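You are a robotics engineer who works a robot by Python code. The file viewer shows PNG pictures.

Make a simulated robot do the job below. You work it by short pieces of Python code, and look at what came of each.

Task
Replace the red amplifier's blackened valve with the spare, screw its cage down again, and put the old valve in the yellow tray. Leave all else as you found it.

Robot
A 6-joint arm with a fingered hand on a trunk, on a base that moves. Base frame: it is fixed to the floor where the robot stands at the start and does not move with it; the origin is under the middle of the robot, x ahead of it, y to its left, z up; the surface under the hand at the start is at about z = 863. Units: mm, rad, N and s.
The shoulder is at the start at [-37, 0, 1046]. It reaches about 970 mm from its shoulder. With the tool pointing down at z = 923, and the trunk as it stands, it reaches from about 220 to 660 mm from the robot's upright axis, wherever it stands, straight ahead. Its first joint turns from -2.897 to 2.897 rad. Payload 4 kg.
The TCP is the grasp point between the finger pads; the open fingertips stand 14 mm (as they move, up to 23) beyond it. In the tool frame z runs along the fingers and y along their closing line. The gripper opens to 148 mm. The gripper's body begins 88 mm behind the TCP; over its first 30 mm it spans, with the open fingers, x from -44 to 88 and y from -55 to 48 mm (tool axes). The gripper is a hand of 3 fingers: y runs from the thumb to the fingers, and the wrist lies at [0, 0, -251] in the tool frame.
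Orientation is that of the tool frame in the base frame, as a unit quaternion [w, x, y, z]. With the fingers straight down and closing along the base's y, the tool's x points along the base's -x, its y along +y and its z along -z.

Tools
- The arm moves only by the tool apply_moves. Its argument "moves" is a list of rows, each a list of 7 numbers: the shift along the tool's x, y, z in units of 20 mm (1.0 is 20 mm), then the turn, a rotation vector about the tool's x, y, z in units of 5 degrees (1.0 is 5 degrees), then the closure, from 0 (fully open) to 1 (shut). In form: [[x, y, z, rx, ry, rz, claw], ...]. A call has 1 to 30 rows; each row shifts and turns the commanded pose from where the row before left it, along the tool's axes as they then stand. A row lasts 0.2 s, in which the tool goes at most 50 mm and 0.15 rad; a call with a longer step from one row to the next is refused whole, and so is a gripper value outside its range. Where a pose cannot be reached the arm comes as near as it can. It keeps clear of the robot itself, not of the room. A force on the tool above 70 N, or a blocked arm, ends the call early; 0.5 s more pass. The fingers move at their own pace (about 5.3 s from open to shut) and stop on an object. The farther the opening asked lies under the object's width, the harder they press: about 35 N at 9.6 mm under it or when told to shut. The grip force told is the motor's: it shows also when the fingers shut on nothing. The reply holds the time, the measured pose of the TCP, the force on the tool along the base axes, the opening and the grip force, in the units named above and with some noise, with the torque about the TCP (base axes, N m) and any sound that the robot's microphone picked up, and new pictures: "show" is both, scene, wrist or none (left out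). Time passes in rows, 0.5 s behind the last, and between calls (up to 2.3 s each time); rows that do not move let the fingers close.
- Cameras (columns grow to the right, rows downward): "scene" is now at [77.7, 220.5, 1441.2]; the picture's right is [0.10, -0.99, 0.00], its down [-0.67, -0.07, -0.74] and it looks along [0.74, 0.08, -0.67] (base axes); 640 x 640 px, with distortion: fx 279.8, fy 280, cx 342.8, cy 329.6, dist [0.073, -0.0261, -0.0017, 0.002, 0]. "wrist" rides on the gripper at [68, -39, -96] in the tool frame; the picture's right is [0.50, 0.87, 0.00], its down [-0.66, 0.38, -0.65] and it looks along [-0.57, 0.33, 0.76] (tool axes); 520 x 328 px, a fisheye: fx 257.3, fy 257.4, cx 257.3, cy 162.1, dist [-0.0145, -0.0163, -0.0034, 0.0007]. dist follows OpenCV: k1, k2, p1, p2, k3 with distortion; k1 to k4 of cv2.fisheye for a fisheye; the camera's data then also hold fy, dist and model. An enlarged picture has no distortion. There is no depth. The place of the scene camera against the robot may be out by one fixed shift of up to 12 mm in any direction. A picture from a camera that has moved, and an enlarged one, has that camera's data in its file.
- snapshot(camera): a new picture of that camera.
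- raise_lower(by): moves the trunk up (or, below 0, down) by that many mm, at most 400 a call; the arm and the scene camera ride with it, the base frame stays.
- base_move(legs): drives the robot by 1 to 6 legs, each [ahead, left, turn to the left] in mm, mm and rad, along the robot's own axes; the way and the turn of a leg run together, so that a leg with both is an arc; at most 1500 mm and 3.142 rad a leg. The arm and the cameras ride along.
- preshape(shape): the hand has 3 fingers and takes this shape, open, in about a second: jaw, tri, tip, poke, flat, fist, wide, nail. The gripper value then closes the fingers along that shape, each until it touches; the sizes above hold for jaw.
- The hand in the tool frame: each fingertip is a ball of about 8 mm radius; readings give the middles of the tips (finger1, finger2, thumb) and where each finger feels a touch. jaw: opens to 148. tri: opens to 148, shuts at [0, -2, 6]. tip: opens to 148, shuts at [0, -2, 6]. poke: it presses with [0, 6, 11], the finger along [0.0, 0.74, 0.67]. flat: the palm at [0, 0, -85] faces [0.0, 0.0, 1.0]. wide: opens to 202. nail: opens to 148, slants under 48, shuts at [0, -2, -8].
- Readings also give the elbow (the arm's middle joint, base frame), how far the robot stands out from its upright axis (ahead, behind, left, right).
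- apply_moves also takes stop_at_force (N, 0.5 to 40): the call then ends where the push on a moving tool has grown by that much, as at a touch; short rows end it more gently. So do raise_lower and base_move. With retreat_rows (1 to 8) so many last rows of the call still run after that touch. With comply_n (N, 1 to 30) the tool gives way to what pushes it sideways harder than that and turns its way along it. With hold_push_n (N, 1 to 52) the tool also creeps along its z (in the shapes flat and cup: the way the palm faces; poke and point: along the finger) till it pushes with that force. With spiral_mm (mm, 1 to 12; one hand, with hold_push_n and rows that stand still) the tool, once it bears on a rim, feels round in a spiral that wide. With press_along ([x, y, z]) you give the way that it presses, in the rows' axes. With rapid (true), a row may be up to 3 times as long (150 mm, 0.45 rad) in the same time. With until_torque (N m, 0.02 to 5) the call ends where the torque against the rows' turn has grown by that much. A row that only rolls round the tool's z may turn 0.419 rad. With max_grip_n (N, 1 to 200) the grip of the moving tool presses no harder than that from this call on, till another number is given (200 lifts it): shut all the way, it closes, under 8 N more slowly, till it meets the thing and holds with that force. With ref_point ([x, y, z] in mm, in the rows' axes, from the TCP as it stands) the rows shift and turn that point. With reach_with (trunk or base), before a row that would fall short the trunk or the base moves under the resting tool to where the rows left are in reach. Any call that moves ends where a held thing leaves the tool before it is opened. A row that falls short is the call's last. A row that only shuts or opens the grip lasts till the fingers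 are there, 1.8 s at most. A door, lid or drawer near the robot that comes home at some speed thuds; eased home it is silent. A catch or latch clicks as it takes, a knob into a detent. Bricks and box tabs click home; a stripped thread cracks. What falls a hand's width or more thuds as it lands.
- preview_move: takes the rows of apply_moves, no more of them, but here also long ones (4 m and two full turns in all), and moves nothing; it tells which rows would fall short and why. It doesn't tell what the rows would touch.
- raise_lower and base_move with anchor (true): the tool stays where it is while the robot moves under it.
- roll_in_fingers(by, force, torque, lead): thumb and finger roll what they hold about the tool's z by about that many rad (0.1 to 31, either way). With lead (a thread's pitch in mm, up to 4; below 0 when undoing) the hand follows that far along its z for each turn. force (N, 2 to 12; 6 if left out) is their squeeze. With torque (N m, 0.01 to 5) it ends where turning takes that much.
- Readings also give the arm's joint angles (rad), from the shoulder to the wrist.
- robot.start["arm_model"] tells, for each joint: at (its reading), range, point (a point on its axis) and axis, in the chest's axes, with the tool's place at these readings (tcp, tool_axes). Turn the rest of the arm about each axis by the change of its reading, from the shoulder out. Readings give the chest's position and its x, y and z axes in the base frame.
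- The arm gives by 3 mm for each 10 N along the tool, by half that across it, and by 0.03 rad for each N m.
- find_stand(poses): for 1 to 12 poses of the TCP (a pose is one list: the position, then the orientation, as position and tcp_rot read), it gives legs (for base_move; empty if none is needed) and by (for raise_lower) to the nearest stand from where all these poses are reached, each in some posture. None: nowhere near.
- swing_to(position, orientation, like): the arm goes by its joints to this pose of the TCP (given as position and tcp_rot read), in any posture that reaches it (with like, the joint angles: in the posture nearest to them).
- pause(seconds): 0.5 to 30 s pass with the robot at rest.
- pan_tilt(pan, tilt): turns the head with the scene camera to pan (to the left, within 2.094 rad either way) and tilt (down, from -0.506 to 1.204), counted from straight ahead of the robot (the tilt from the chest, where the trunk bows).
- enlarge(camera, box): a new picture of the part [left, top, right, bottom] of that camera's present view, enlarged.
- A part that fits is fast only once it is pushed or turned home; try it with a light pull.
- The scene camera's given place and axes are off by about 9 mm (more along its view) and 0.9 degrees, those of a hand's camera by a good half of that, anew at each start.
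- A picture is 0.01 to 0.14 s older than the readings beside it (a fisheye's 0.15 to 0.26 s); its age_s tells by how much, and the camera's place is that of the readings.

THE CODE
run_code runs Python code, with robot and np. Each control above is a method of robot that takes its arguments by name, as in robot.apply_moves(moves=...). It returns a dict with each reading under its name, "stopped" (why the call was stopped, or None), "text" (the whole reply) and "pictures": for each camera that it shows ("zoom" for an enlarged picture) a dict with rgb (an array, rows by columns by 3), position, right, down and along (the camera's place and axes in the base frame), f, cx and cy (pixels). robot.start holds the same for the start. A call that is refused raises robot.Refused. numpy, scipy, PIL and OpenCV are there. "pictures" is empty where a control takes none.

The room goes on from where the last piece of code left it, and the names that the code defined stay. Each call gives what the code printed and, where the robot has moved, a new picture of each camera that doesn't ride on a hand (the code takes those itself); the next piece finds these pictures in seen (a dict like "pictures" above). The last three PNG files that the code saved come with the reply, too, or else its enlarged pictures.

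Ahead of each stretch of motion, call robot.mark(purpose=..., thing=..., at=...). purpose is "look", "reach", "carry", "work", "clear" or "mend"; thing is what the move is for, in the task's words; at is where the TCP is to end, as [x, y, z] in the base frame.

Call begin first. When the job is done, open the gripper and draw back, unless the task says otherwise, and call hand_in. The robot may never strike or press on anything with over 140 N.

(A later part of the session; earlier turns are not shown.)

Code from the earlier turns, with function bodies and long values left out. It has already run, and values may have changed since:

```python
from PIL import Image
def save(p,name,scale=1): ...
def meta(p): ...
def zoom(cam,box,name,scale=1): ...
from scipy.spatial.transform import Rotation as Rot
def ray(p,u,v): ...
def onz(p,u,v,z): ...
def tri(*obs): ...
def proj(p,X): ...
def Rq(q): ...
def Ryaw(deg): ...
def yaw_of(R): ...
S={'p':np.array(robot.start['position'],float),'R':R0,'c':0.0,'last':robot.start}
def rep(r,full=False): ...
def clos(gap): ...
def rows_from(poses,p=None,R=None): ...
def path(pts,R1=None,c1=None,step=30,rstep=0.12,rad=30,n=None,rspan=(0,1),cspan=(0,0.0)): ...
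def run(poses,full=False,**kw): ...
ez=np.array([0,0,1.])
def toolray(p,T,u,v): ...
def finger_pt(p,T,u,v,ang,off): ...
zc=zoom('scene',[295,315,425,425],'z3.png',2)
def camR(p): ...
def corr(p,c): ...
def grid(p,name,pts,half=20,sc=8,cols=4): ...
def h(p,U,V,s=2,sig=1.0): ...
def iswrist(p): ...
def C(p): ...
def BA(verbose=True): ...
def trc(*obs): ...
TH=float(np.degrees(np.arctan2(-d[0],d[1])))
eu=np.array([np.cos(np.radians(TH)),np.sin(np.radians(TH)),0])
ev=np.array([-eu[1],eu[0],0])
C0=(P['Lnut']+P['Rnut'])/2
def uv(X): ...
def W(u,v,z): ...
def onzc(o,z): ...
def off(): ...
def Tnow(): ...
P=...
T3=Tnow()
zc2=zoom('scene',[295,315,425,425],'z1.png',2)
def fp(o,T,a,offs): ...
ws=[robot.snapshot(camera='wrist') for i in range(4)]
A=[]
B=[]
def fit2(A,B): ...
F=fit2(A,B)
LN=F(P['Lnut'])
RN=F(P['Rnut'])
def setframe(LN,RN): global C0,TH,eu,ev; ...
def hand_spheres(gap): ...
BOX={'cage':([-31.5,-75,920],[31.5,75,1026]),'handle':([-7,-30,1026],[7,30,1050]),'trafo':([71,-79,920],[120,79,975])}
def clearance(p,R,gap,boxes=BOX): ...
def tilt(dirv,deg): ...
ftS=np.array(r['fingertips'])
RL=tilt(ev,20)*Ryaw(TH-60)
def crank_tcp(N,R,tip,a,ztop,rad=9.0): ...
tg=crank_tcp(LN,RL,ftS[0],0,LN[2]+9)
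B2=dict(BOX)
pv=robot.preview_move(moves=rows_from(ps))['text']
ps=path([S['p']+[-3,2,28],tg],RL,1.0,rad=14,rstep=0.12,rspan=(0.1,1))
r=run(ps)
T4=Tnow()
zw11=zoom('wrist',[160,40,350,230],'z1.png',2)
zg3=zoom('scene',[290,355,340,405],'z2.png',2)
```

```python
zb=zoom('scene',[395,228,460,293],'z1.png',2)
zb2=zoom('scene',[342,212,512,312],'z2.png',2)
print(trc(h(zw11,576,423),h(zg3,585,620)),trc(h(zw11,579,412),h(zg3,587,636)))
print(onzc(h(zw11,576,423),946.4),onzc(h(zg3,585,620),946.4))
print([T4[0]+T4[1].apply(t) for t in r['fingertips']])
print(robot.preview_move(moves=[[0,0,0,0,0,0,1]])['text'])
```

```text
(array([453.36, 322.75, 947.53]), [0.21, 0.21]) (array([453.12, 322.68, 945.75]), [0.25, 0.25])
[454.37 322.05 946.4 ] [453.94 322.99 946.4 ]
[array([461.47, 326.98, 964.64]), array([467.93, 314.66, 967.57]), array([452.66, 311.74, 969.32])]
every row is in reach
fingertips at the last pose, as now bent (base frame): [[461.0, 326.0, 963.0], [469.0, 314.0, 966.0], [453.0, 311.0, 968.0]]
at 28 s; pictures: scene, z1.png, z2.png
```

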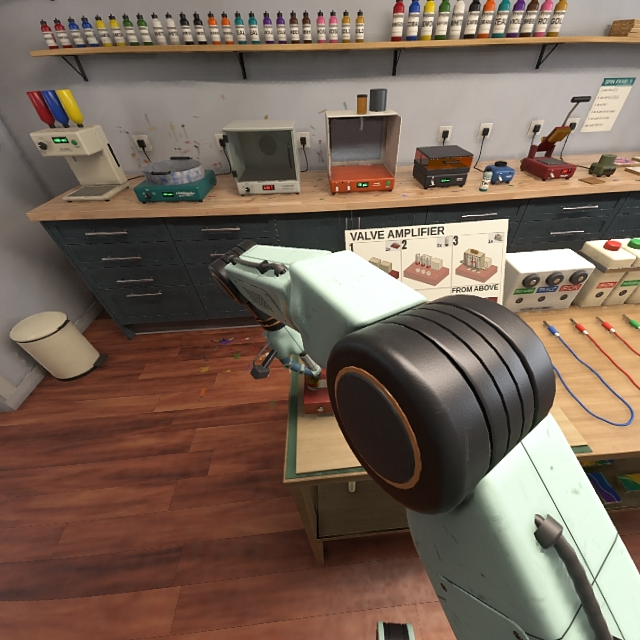

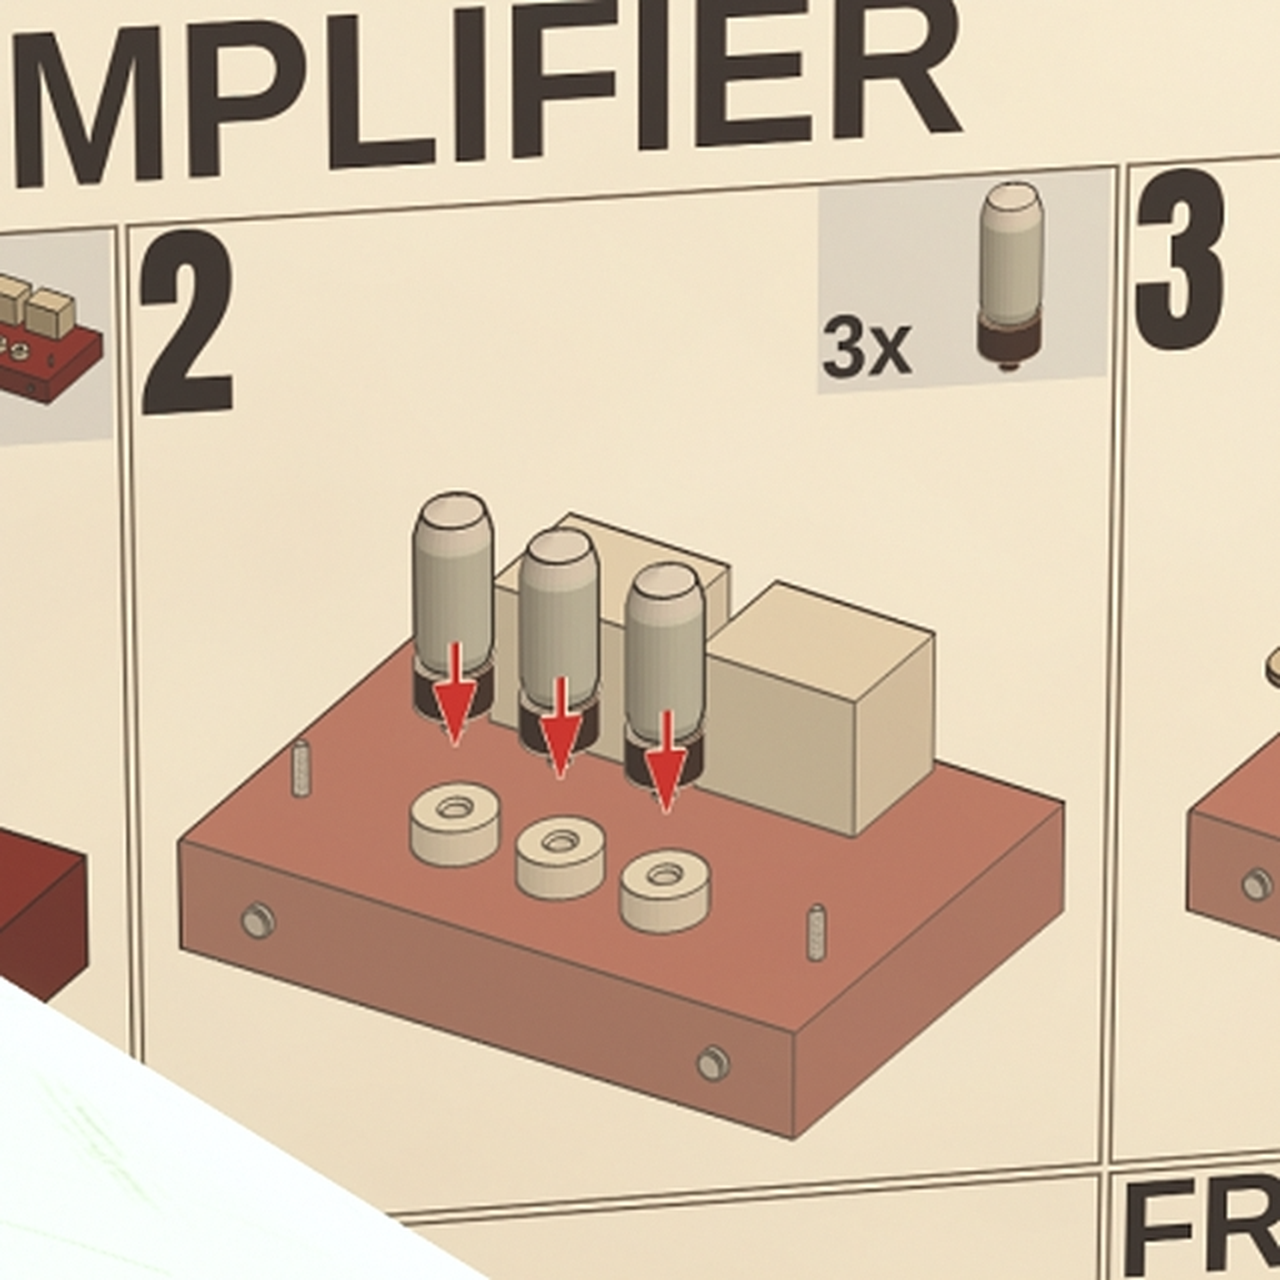

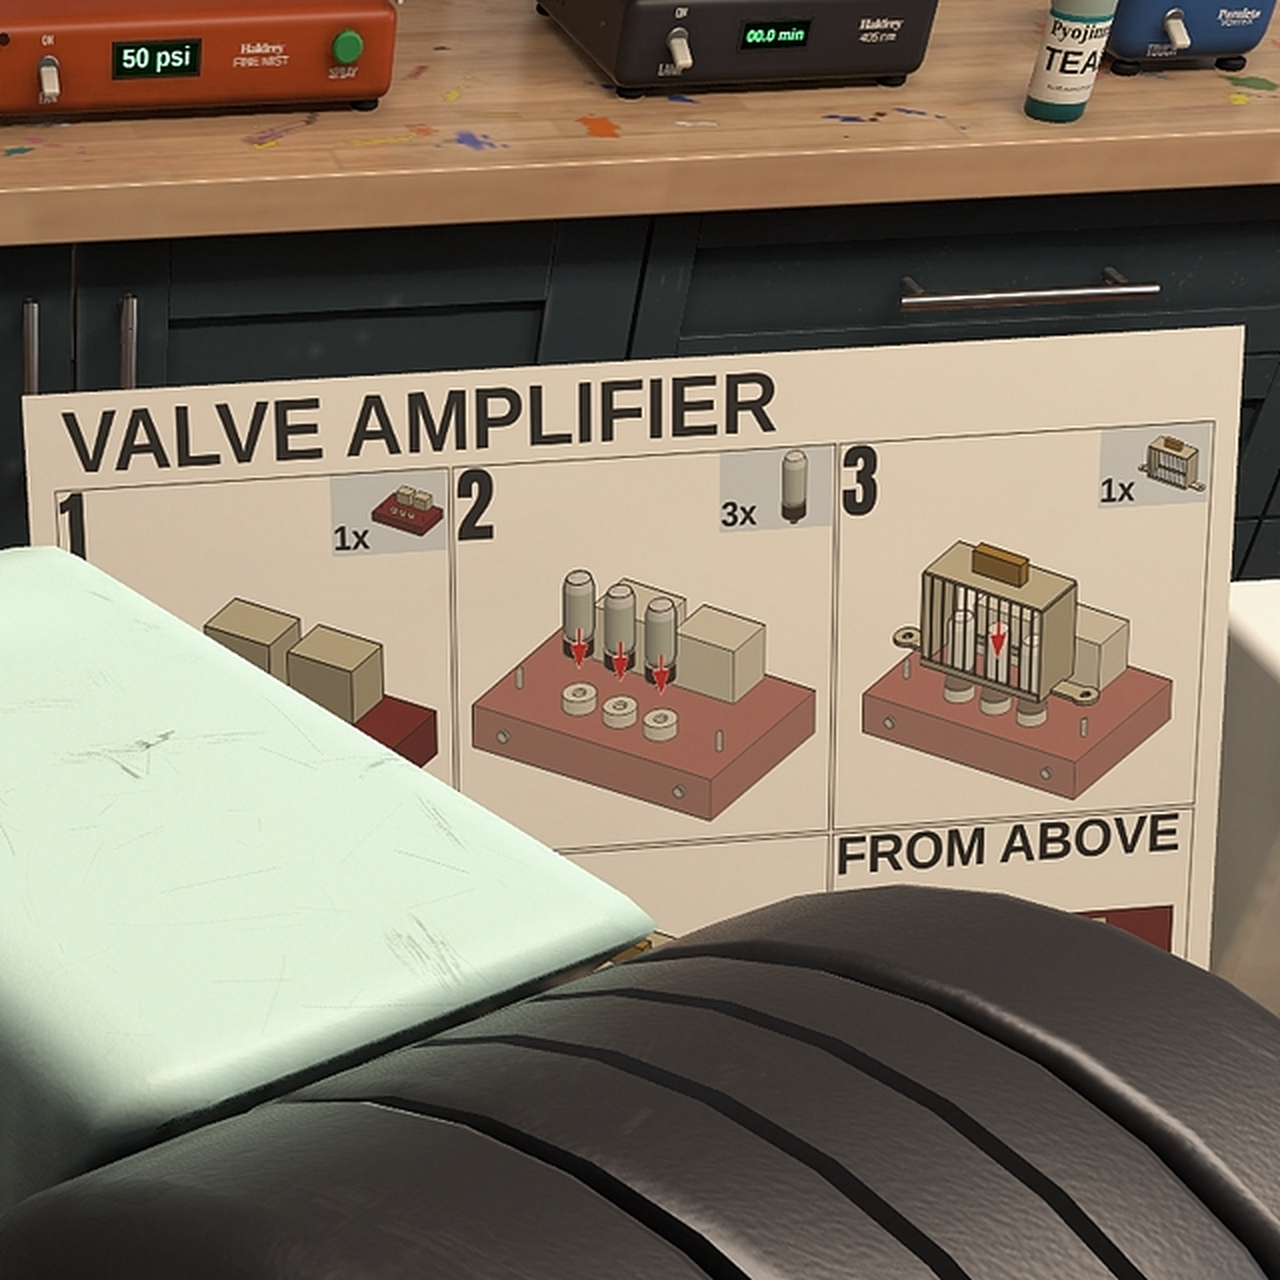

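```python
LN=np.array([453.6,322.6,947.0])
def tipw(i=0):
    T=Tnow();return T[0]+T[1].apply(S['last']['fingertips'][i])
def down_tool(): return [float(x) for x in S['R'].inv().apply(-ez)]
robot.mark(purpose='work',thing='left cage nut',at=(S['p']-ez*10).tolist())
p0=S['p'].copy()
ps=[(p0-ez*d,S['R'],1.0) for d in (3,6,7.5,7.5,7.5)]
r=run(ps,hold_push_n=5,press_along=down_tool(),full=True)
print([tipw(i)-LN for i in range(3)])
zw12=zoom('wrist',[160,40,350,230],'z1.png',2)
```

```text
clock: 29.7
position: [461.0, 320.2, 958.6]
tcp_rot: [0.099, 0.418, 0.893, -0.138]
contact_force: [0.6, 1.0, 4.8]
mean force: [0.19, 0.85, 3.5]
ft_torque: [-0.02, -0.03, 0.01]
finger_gap: 7.9
grip_force: 2.8
shape: tip
fingertips: [[4.6, 3.3, 4.0], [-8.9, 1.4, 4.3], [0.4, -9.5, 4.0]]
touch: [[1.9, 0.2, 9.1], -, -]
joint angles: [-0.733, 0.654, 0.0, 1.141, -0.415, 1.414, 0.15]
elbow: [200.8, 176.0, 1280.9]
joints allow a turn about the tool's z of: [2.793, -3.142]
trunk travel left (down, up): [-198.0, 119.0]
robot x, y, heading: [-1.4, 0.3, -0.0]
stands out: [512.0, 309.0, 468.0, 260.0]
chest position: [-66.6, -0.4, 1051.1]
chest axes: [[0.9838, 0.0001, -0.1794], [0.0, 1.0, 0.0001], [0.1794, -0.0001, 0.9838]]
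head pan, tilt: [0.103, 0.735]
[array([7.29, 1.61, 5.95]), array([14.37, -9.35,  9.92]), array([ 0.05, -9.25,  9.27])]
at 30 s; pictures: scene, z1.png
```

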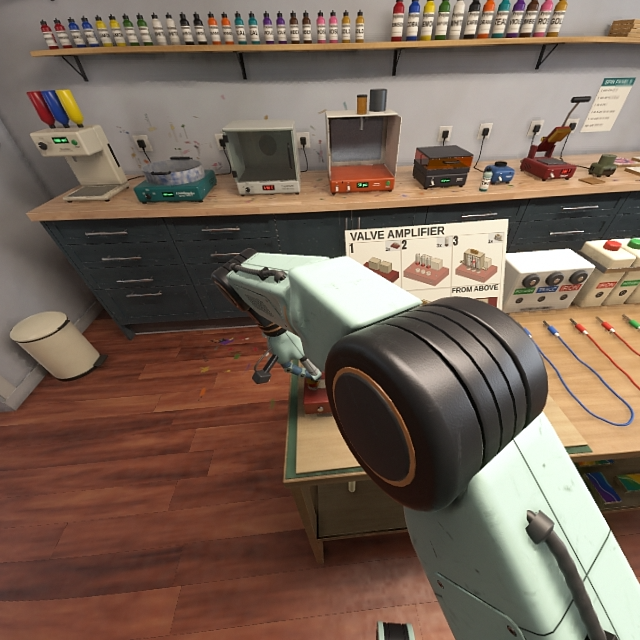

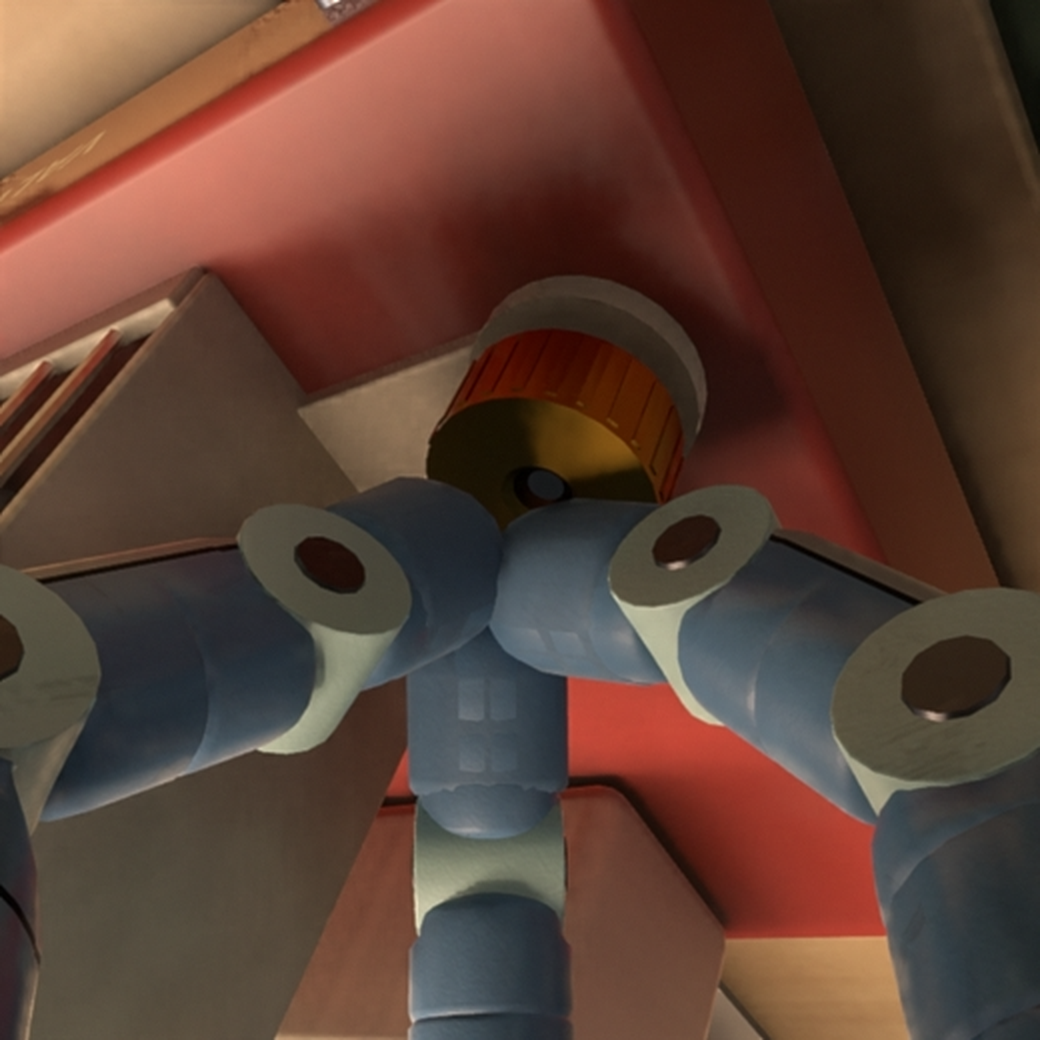

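```python
def touchw(i=0):
    T=Tnow();return T[0]+T[1].apply(S['last']['touch'][i])
print(S['last']['touch'],touchw()-LN)
def crank(N,turns,i=0,rad=9.0,npt=14,push=5,dz=0.0,c=None,**kw):
    q=tipw(i)-N;r0=np.hypot(q[0],q[1]);a0=np.arctan2(q[1],q[0]);p0=S['p'].copy();n=int(round(abs(turns)*npt));ps=[]
    for k in range(1,n+1):
        a=a0+2*np.pi*turns*k/n;rr=r0+(rad-r0)*min(1,k/4)
        ps.append((p0+np.array([rr*np.cos(a)-q[0],rr*np.sin(a)-q[1],dz*k/n]),S['R'],S['c'] if c is None else c))
    r=run(ps,hold_push_n=push,press_along=down_tool(),**kw)
    print('tips rel nut',[tipw(j)-N for j in range(3)]);return r
robot.mark(purpose='work',thing='left cage nut',at=S['last']['position'])
r=crank(LN,1,npt=16)
zw13=zoom('wrist',[160,40,350,230],'z1.png',2)
zg4=zoom('scene',[290,355,340,405],'z2.png',2)
```

```text
[[1.9, 0.2, 9.1], None, None] [ 6.91 -3.91  2.44]
{'stopped': None, 'clock': 33.6, 'position': [461.5, 318.9, 956.6], 'contact_force': [-0.8, -2.3, 4.1], 'ft_torque': [-0.08, 0.02, 0.02], 'finger_gap': 9.4, 'grip_force': 14.5, 'fingertips': [[2.8, 1.3, 1.4], [-8.4, 4.9, 5.1], [0.3, -11.9, 5.3]]} ypr [-50.79  -3.36 -19.31]
{'touch': [[2.7, 0.1, 5.9], None, [2.8, -8.8, 8.7]], "joints allow a turn about the tool's z of": [2.793, -3.142]}
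tips rel nut [array([ 7.22, -1.35,  7.25]), array([17.29, -8.43,  6.43]), array([ -1.18, -12.51,   6.5 ])]
at 34 s; pictures: scene, z1.png, z2.png
```

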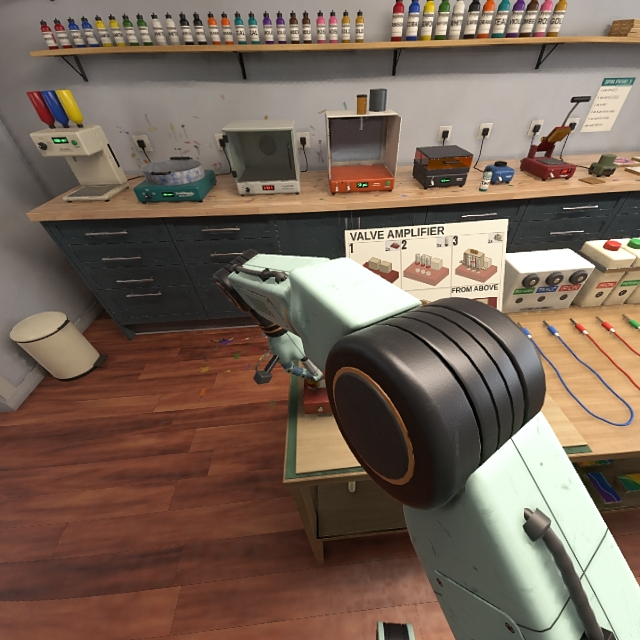

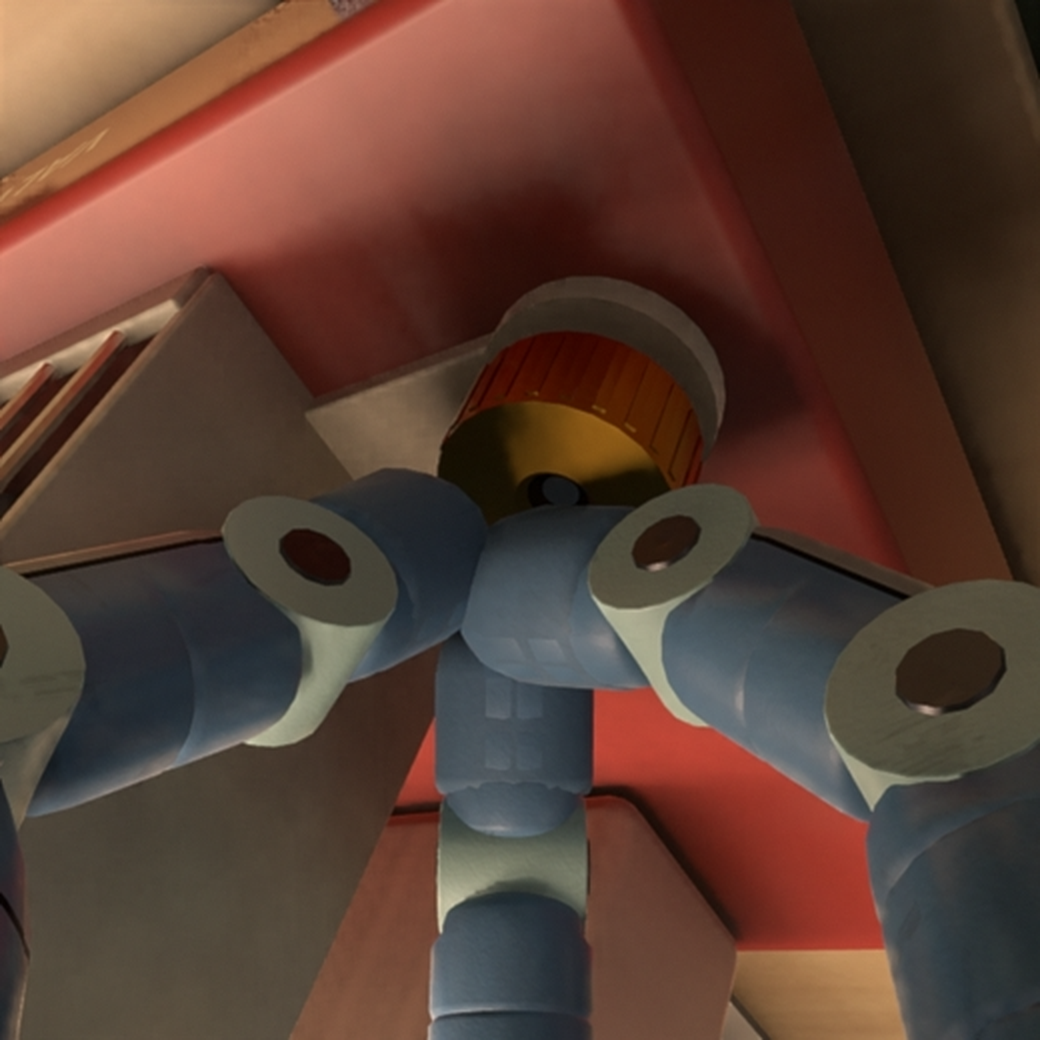

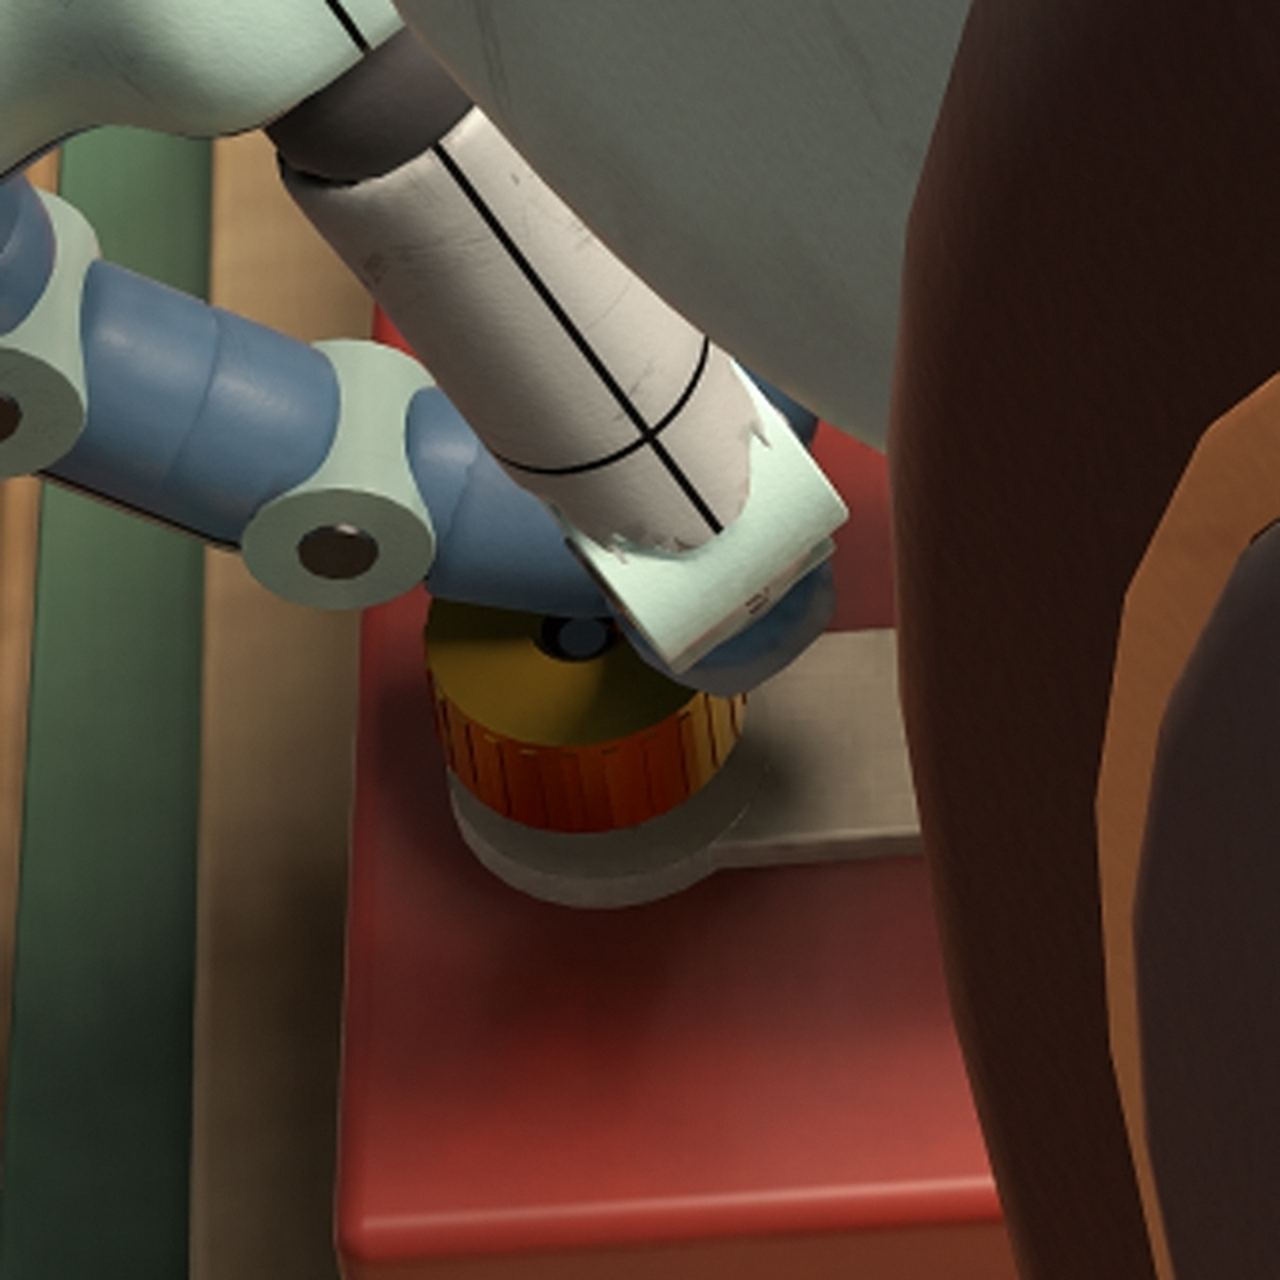

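```python
LN=np.array([453.5,322.8,947.0]);setframe(LN,RN)
BOX['chassis']=([-55,-134,880],[122,134,925])
def nutpose(N,side,t,phi,depth=5.7):
    R=Rot.from_euler('z',phi,degrees=True)*tilt(ev*side,t)*Ryaw(TH-60 if side>0 else TH)
    return np.array([N[0],N[1],N[2]-depth])-R.apply([0,0,6.]),R
for t in (10,14,16,18,20):
    print(t,[(ph,clearance(*nutpose(LN,1,t,ph),25)['cage'],clearance(*nutpose(LN,1,t,ph),36)['cage']) for ph in (-35,-30,-25,-20,-15,15,20,25,30,35)],clearance(*nutpose(LN,1,t,0),36)['chassis'])
for ph in (-22,22):
    print(robot.preview_move(moves=rows_from([(*nutpose(LN,1,16,ph),0.7)]))['text'])
print(robot.preview_move(moves=[[0,0,0,0,0,0,1]])['text'],[tipw(i) for i in range(3)],S['p'])
```

```text
TH 9.778796855910077 C0 [472.55 212.25   0.  ] span 224.36790049301848
10 [(-35, -8.3, -10.0), (-30, -6.0, -9.4), (-25, -3.5, -6.4), (-20, -0.5, -2.4), (-15, 2.9, 1.3), (15, 2.9, 1.6), (20, -0.6, -2.6), (25, -3.5, -6.8), (30, -6.1, -10.0), (35, -8.4, -10.0)] 4.0
14 [(-35, -5.4, -8.9), (-30, -2.9, -6.3), (-25, -0.2, -2.8), (-20, 3.0, 0.6), (-15, 6.6, 3.3), (15, 6.4, 5.0), (20, 2.9, 0.9), (25, -0.3, -3.1), (30, -3.0, -6.9), (35, -5.5, -9.7)] 2.2
16 [(-35, -3.9, -7.4), (-30, -1.3, -4.6), (-25, 1.5, -1.1), (-20, 4.9, 1.5), (-15, 7.7, 4.0), (15, 8.2, 6.8), (20, 4.7, 2.7), (25, 1.4, -1.3), (30, -1.4, -5.1), (35, -4.0, -8.2)] 1.4
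18 [(-35, -2.4, -5.9), (-30, 0.3, -2.8), (-25, 3.3, -0.2), (-20, 6.2, 2.2), (-15, 8.5, 4.7), (15, 10.1, 8.4), (20, 6.5, 4.6), (25, 3.2, 0.6), (30, 0.1, -3.3), (35, -2.5, -6.6)] 0.5
20 [(-35, -0.8, -4.3), (-30, 1.9, -1.7), (-25, 4.8, 0.5), (-20, 6.9, 2.9), (-15, 9.2, 5.5), (15, 11.9, 9.9), (20, 8.4, 6.4), (25, 4.9, 2.4), (30, 1.8, -1.5), (35, -1.0, -5.0)] -0.4
every row is in reach
fingertips at the last pose, as now bent (base frame): [[453.0, 327.0, 936.0], [461.0, 316.0, 936.0], [442.0, 320.0, 936.0]]
every row is in reach
fingertips at the last pose, as now bent (base frame): [[450.0, 326.0, 936.0], [463.0, 324.0, 936.0], [447.0, 313.0, 936.0]]
every row is in reach
fingertips at the last pose, as now bent (base frame): [[461.0, 322.0, 953.0], [472.0, 315.0, 953.0], [453.0, 311.0, 953.0]] [array([460.82, 321.25, 954.25]), array([470.89, 314.17, 953.43]), array([452.42, 310.09, 953.5 ])] [463.   320.3  963.41]
at 34 s; pictures: scene
```

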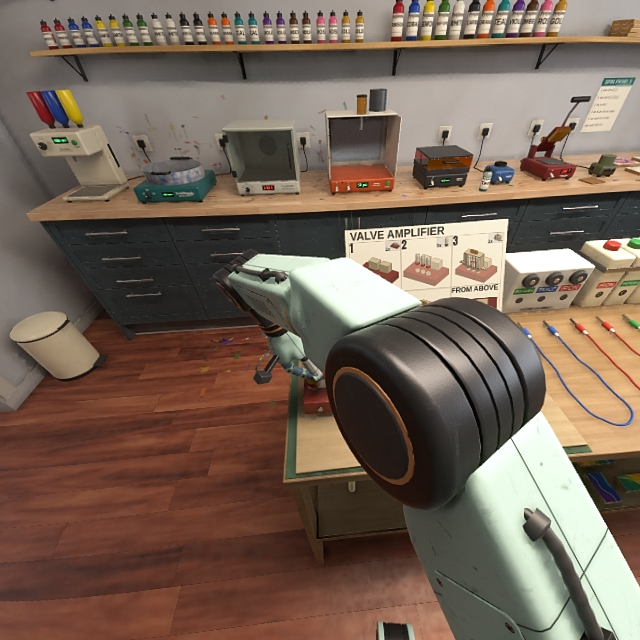

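```python
import re,ast
def pv_tips(row):
    t=robot.preview_move(moves=[row])['text'];return np.array(ast.literal_eval(re.search(r'\(base frame\): (\[\[.*?\]\])',t).group(1)))
def sync(n=6):
    rs=np.random.RandomState(1);ft=np.array(S['last']['fingertips']);E=[]
    for k in range(n):
        d=rs.uniform(-1.5,1.5,3);E.append((pv_tips([*(d/20),0,0,0,S['c']])-S['R'].apply(ft+d)).mean(0))
    p=np.mean(E,0);print('sync',p,'was',S['p'],'meas',S['last']['position']);S['p']=p
sync()
TL=17
pg,Rg=nutpose(LN,1,TL,-19)
robot.mark(purpose='reach',thing='left cage nut',at=pg.tolist())
ps=path([S['p']+[-1,0,6],pg+ez*16],Rg,clos(38),n=7,rad=4)
ps+=[(pg+ez*d,Rg,clos(38)) for d in (14,10,6,2,-0.5)]
r=run(ps,stop_at_force=8)
print([tipw(i)-LN for i in range(3)],off())
zw14=zoom('wrist',[160,40,350,230],'z1.png',2)
zg5=zoom('scene',[290,355,340,405],'z2.png',2)
print(proj(C(zw14),LN)*2,proj(C(zg5),LN)*2)
```

```text
sync [462.6  320.2  955.33] was [463.   320.3  963.41] meas [461.5, 318.9, 956.6]
{'stopped': None, 'clock': 36.3, 'position': [454.1, 325.4, 945.5], 'contact_force': [-0.1, -0.9, 0.2], 'ft_torque': [0.02, -0.01, -0.01], 'finger_gap': 38.9, 'grip_force': 0.1, 'fingertips': [[22.2, 12.8, 6.0], [-23.8, 13.9, 6.3], [-0.4, -27.5, 6.1]]} ypr [-68.85   2.66 -16.87]
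{'touch': [[21.5, 11.9, 14.8], None, None], "joints allow a turn about the tool's z of": [2.443, -3.316]}
[array([  4.24,  25.04, -14.76]), array([ 21.84, -15.96,  -3.49]), array([-25.16,  -8.68,  -3.21])] [ 0.32  0.87 -1.04]
[508.4  635.27] [585.78 619.77]
at 36 s; pictures: scene, z1.png, z2.png
```

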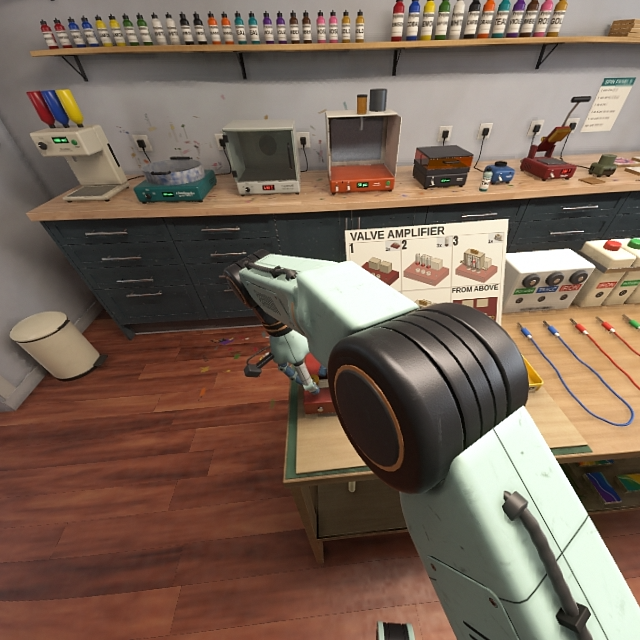

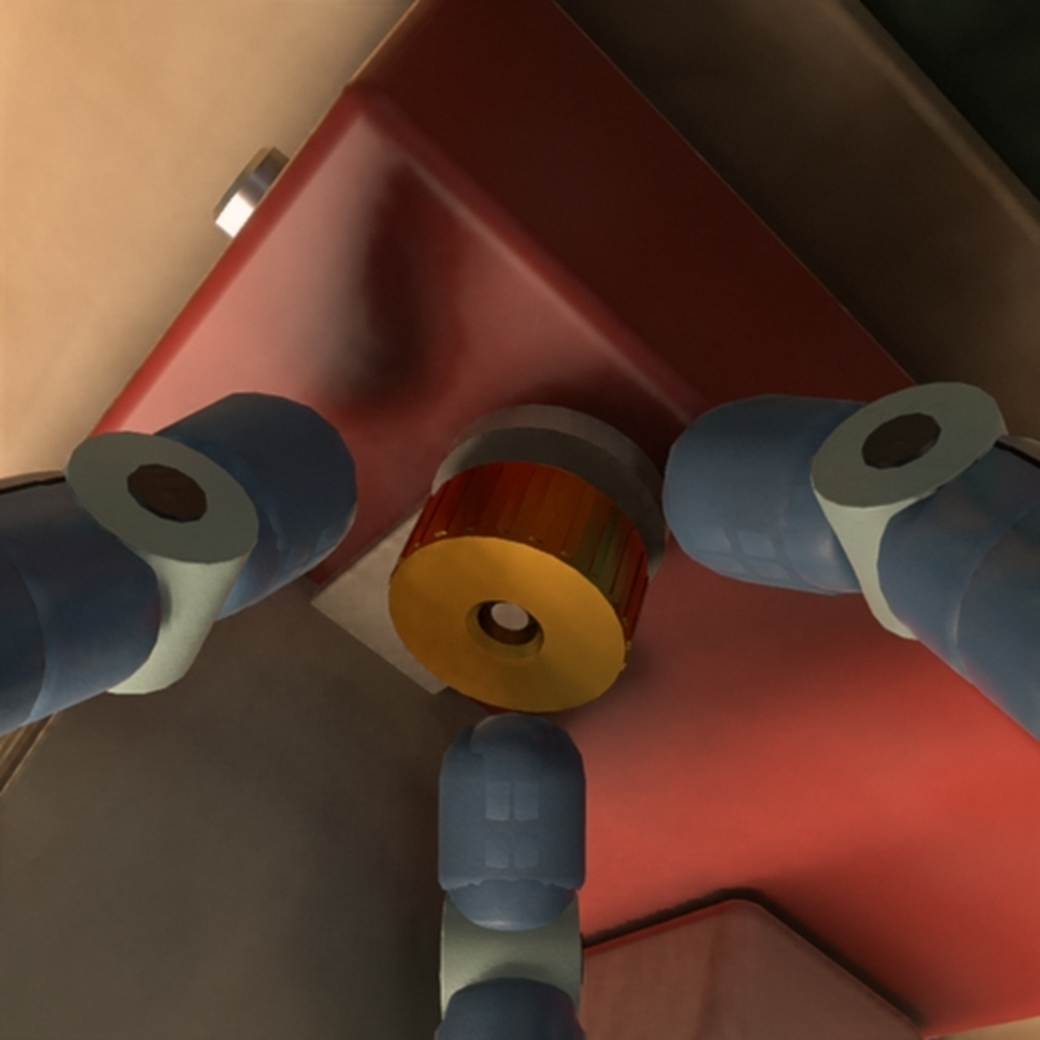

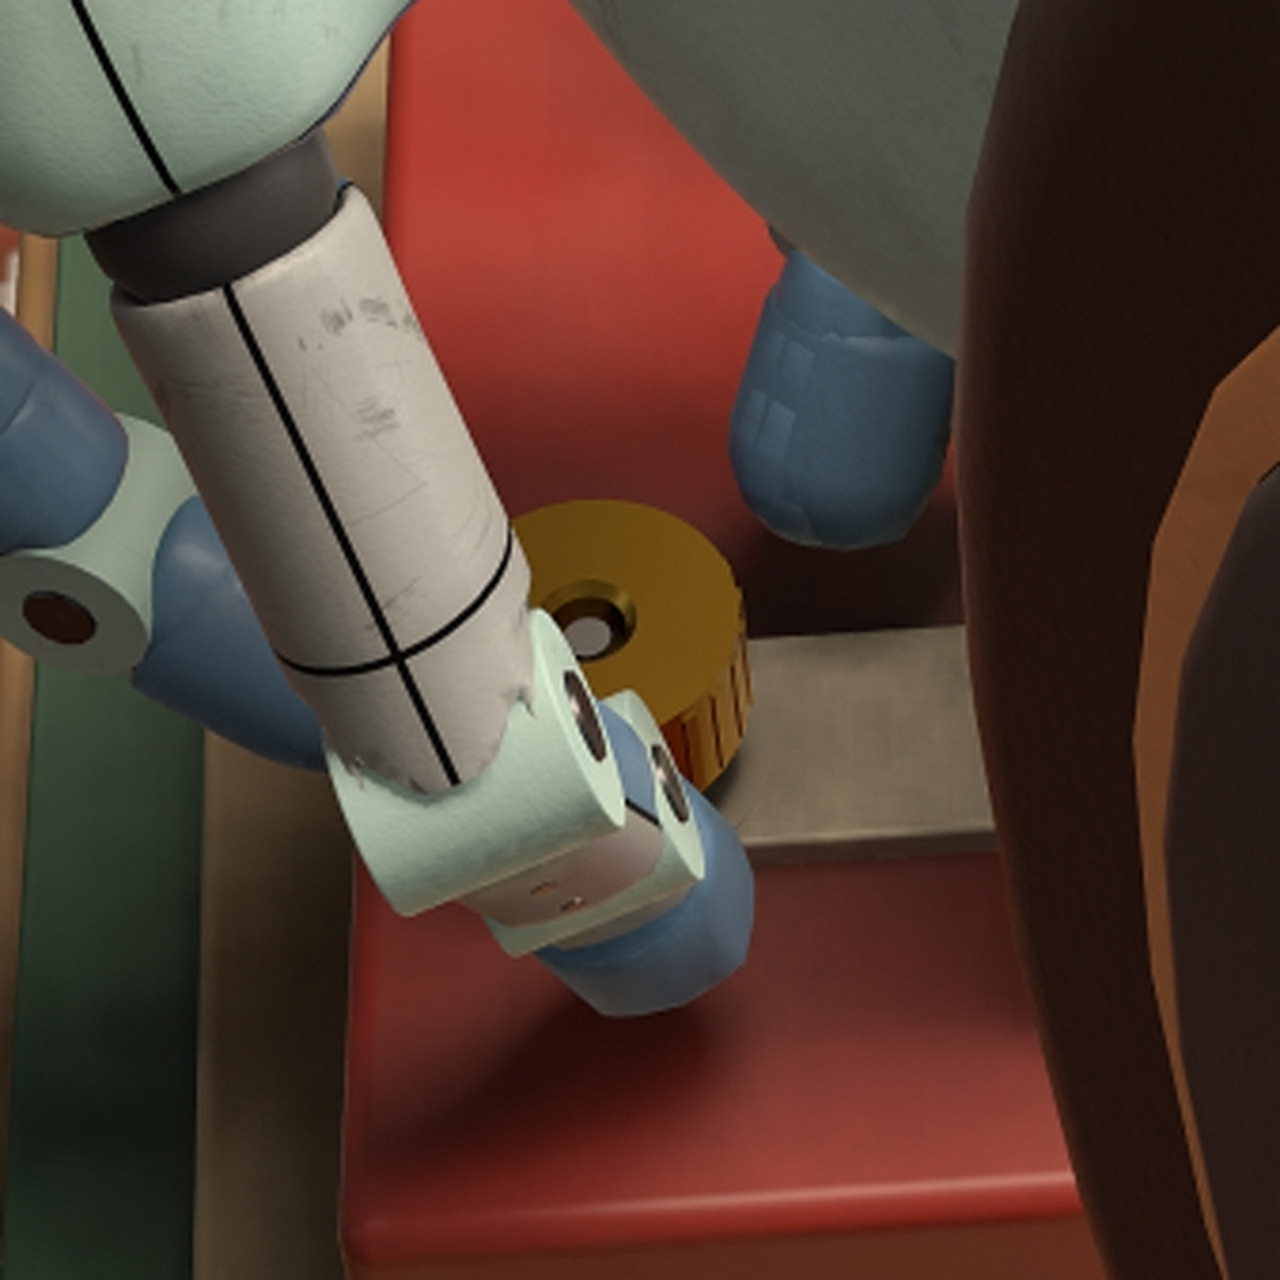

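```python
DEP=4.7
robot.mark(purpose='work',thing='left cage nut',at=nutpose(LN,1,TL,19,DEP)[0].tolist())
pg,Rg=nutpose(LN,1,TL,-19,DEP)
r=run([(pg,Rg,clos(17))]*4,max_grip_n=200)
print([tipw(i)-LN for i in range(3)],off())
za1=zoom('wrist',[200,85,310,195],'z1.png',2)
r=run([(*nutpose(LN,1,TL,ph,DEP),clos(17)) for ph in (-15,-11,-7)],until_torque=0.8)
print([tipw(i)-LN for i in range(3)],off())
za2=zoom('wrist',[200,85,310,195],'z2.png',2)
```

```text
{'stopped': None, 'clock': 38.2, 'position': [455.4, 325.6, 947.1], 'contact_force': [-0.1, -0.3, -0.9], 'ft_torque': [0.07, -0.02, -0.01], 'finger_gap': 25.6, 'grip_force': 21.6, 'fingertips': [[14.8, 8.5, 4.2], [-14.8, 9.0, 4.9], [-0.3, -18.7, 4.9]]} ypr [-68.68   2.79 -16.49]
{'mean force': [-0.37, 0.03, 0.08], 'touch': [[10.9, 5.7, 5.7], [-10.9, 6.8, 4.1], [0.2, -13.0, 4.3]], "joints allow a turn about the tool's z of": [2.443, -3.316]}
[array([ 4.23, 17.76, -8.83]), array([15.41, -8.86, -2.25]), array([-15.63,  -5.14,  -1.78])] [ 1.62  1.07 -0.94]
{'stopped': None, 'clock': 39.2, 'position': [455.1, 325.7, 947.0], 'contact_force': [-0.3, 0.3, -0.6], 'ft_torque': [0.13, 0.03, -0.02], 'finger_gap': 25.6, 'grip_force': 22.9, 'fingertips': [[14.8, 8.5, 4.2], [-16.0, 7.5, 5.1], [-0.3, -18.7, 4.9]]} ypr [-57.23  -0.75 -16.65]
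{'touch': [[11.3, 5.9, 6.2], [-11.0, 6.3, 4.0], [0.1, -13.4, 4.1]], "joints allow a turn about the tool's z of": [2.618, -3.142]}
[array([ 0.79, 18.02, -8.92]), array([16.63, -7.51, -2.01]), array([-13.9 ,  -8.5 ,  -1.92])] [ 1.69  1.15 -1.04]
at 39 s; pictures: scene, z1.png, z2.png
```

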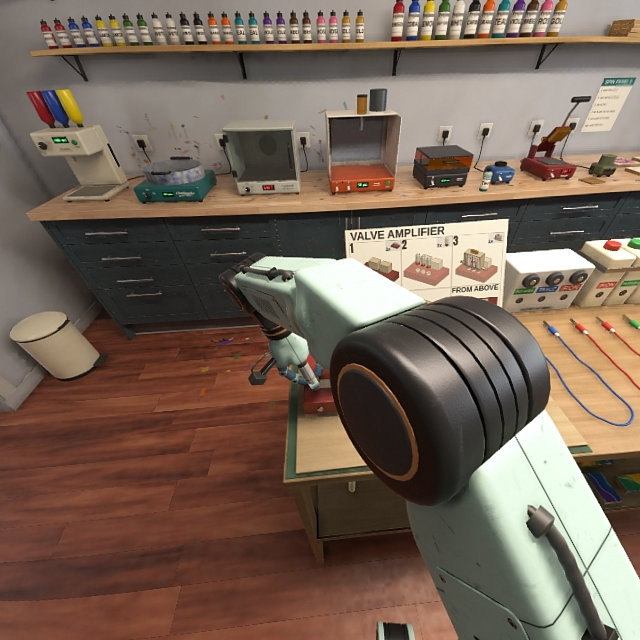

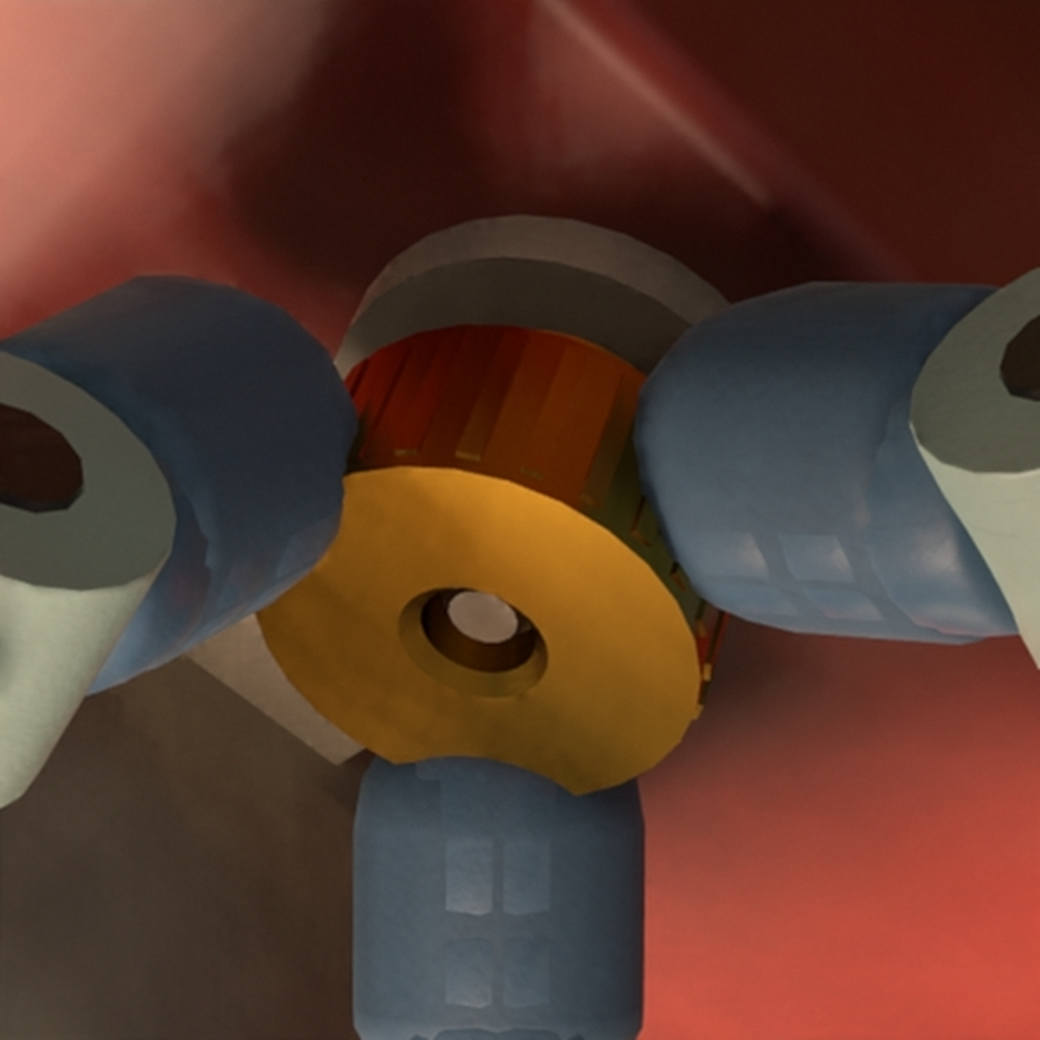

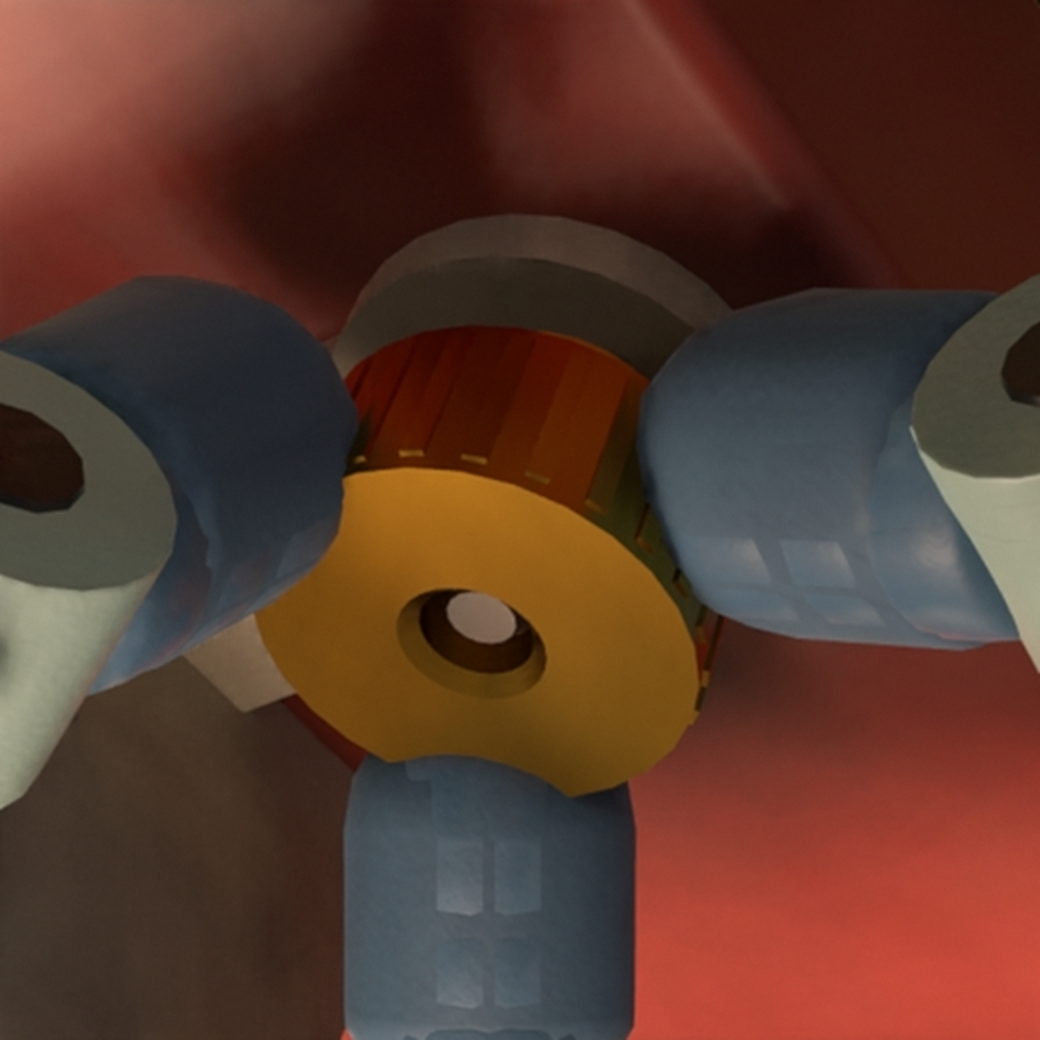

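```python
import datetime;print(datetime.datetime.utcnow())
r=run([(*nutpose(LN,1,TL,ph,DEP),clos(17)) for ph in (-2,5,12,18,21)],until_torque=0.8)
print([tipw(i)-LN for i in range(3)],off())
za3=zoom('wrist',[200,85,310,195],'z1.png',2)
def crop(p,u,v,half=45,sc=6): return Image.fromarray(p['rgb'].astype(np.uint8)).crop((u-half,v-half,u+half,v+half)).resize((2*half*sc,2*half*sc),Image.BICUBIC)
def strip(ims,name):
    o=Image.new('RGB',(sum(i.width for i in ims),max(i.height for i in ims)));x=0
    for i in ims:o.paste(i,(x,0));x+=i.width
    o.save(name)
strip([crop(z,237,319) for z in (za1,za2,za3)],'z2.png')
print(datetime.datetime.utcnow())
```

```text
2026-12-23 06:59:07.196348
{'stopped': None, 'clock': 40.6, 'position': [452.5, 323.8, 945.8], 'contact_force': [2.1, 0.0, -1.6], 'ft_torque': [0.14, 0.09, -0.01], 'finger_gap': 25.5, 'grip_force': 30.6, 'fingertips': [[14.5, 8.4, 4.0], [-16.0, 7.5, 5.1], [-0.8, -17.8, 3.5]]} ypr [-30.35  -8.41 -14.45]
{'touch': [[10.7, 6.5, 5.3], [-11.9, 5.4, 3.4], [-0.9, -12.3, 3.6]], "joints allow a turn about the tool's z of": [3.142, -2.793]}
[array([-8.59, 13.82, -9.84]), array([17.15, -1.18, -3.19]), array([ -8.7 , -15.43,  -1.79])] [-0.1  -0.51 -2.24]
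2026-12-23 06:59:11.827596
at 41 s; pictures: scene, z1.png, z2.png
```

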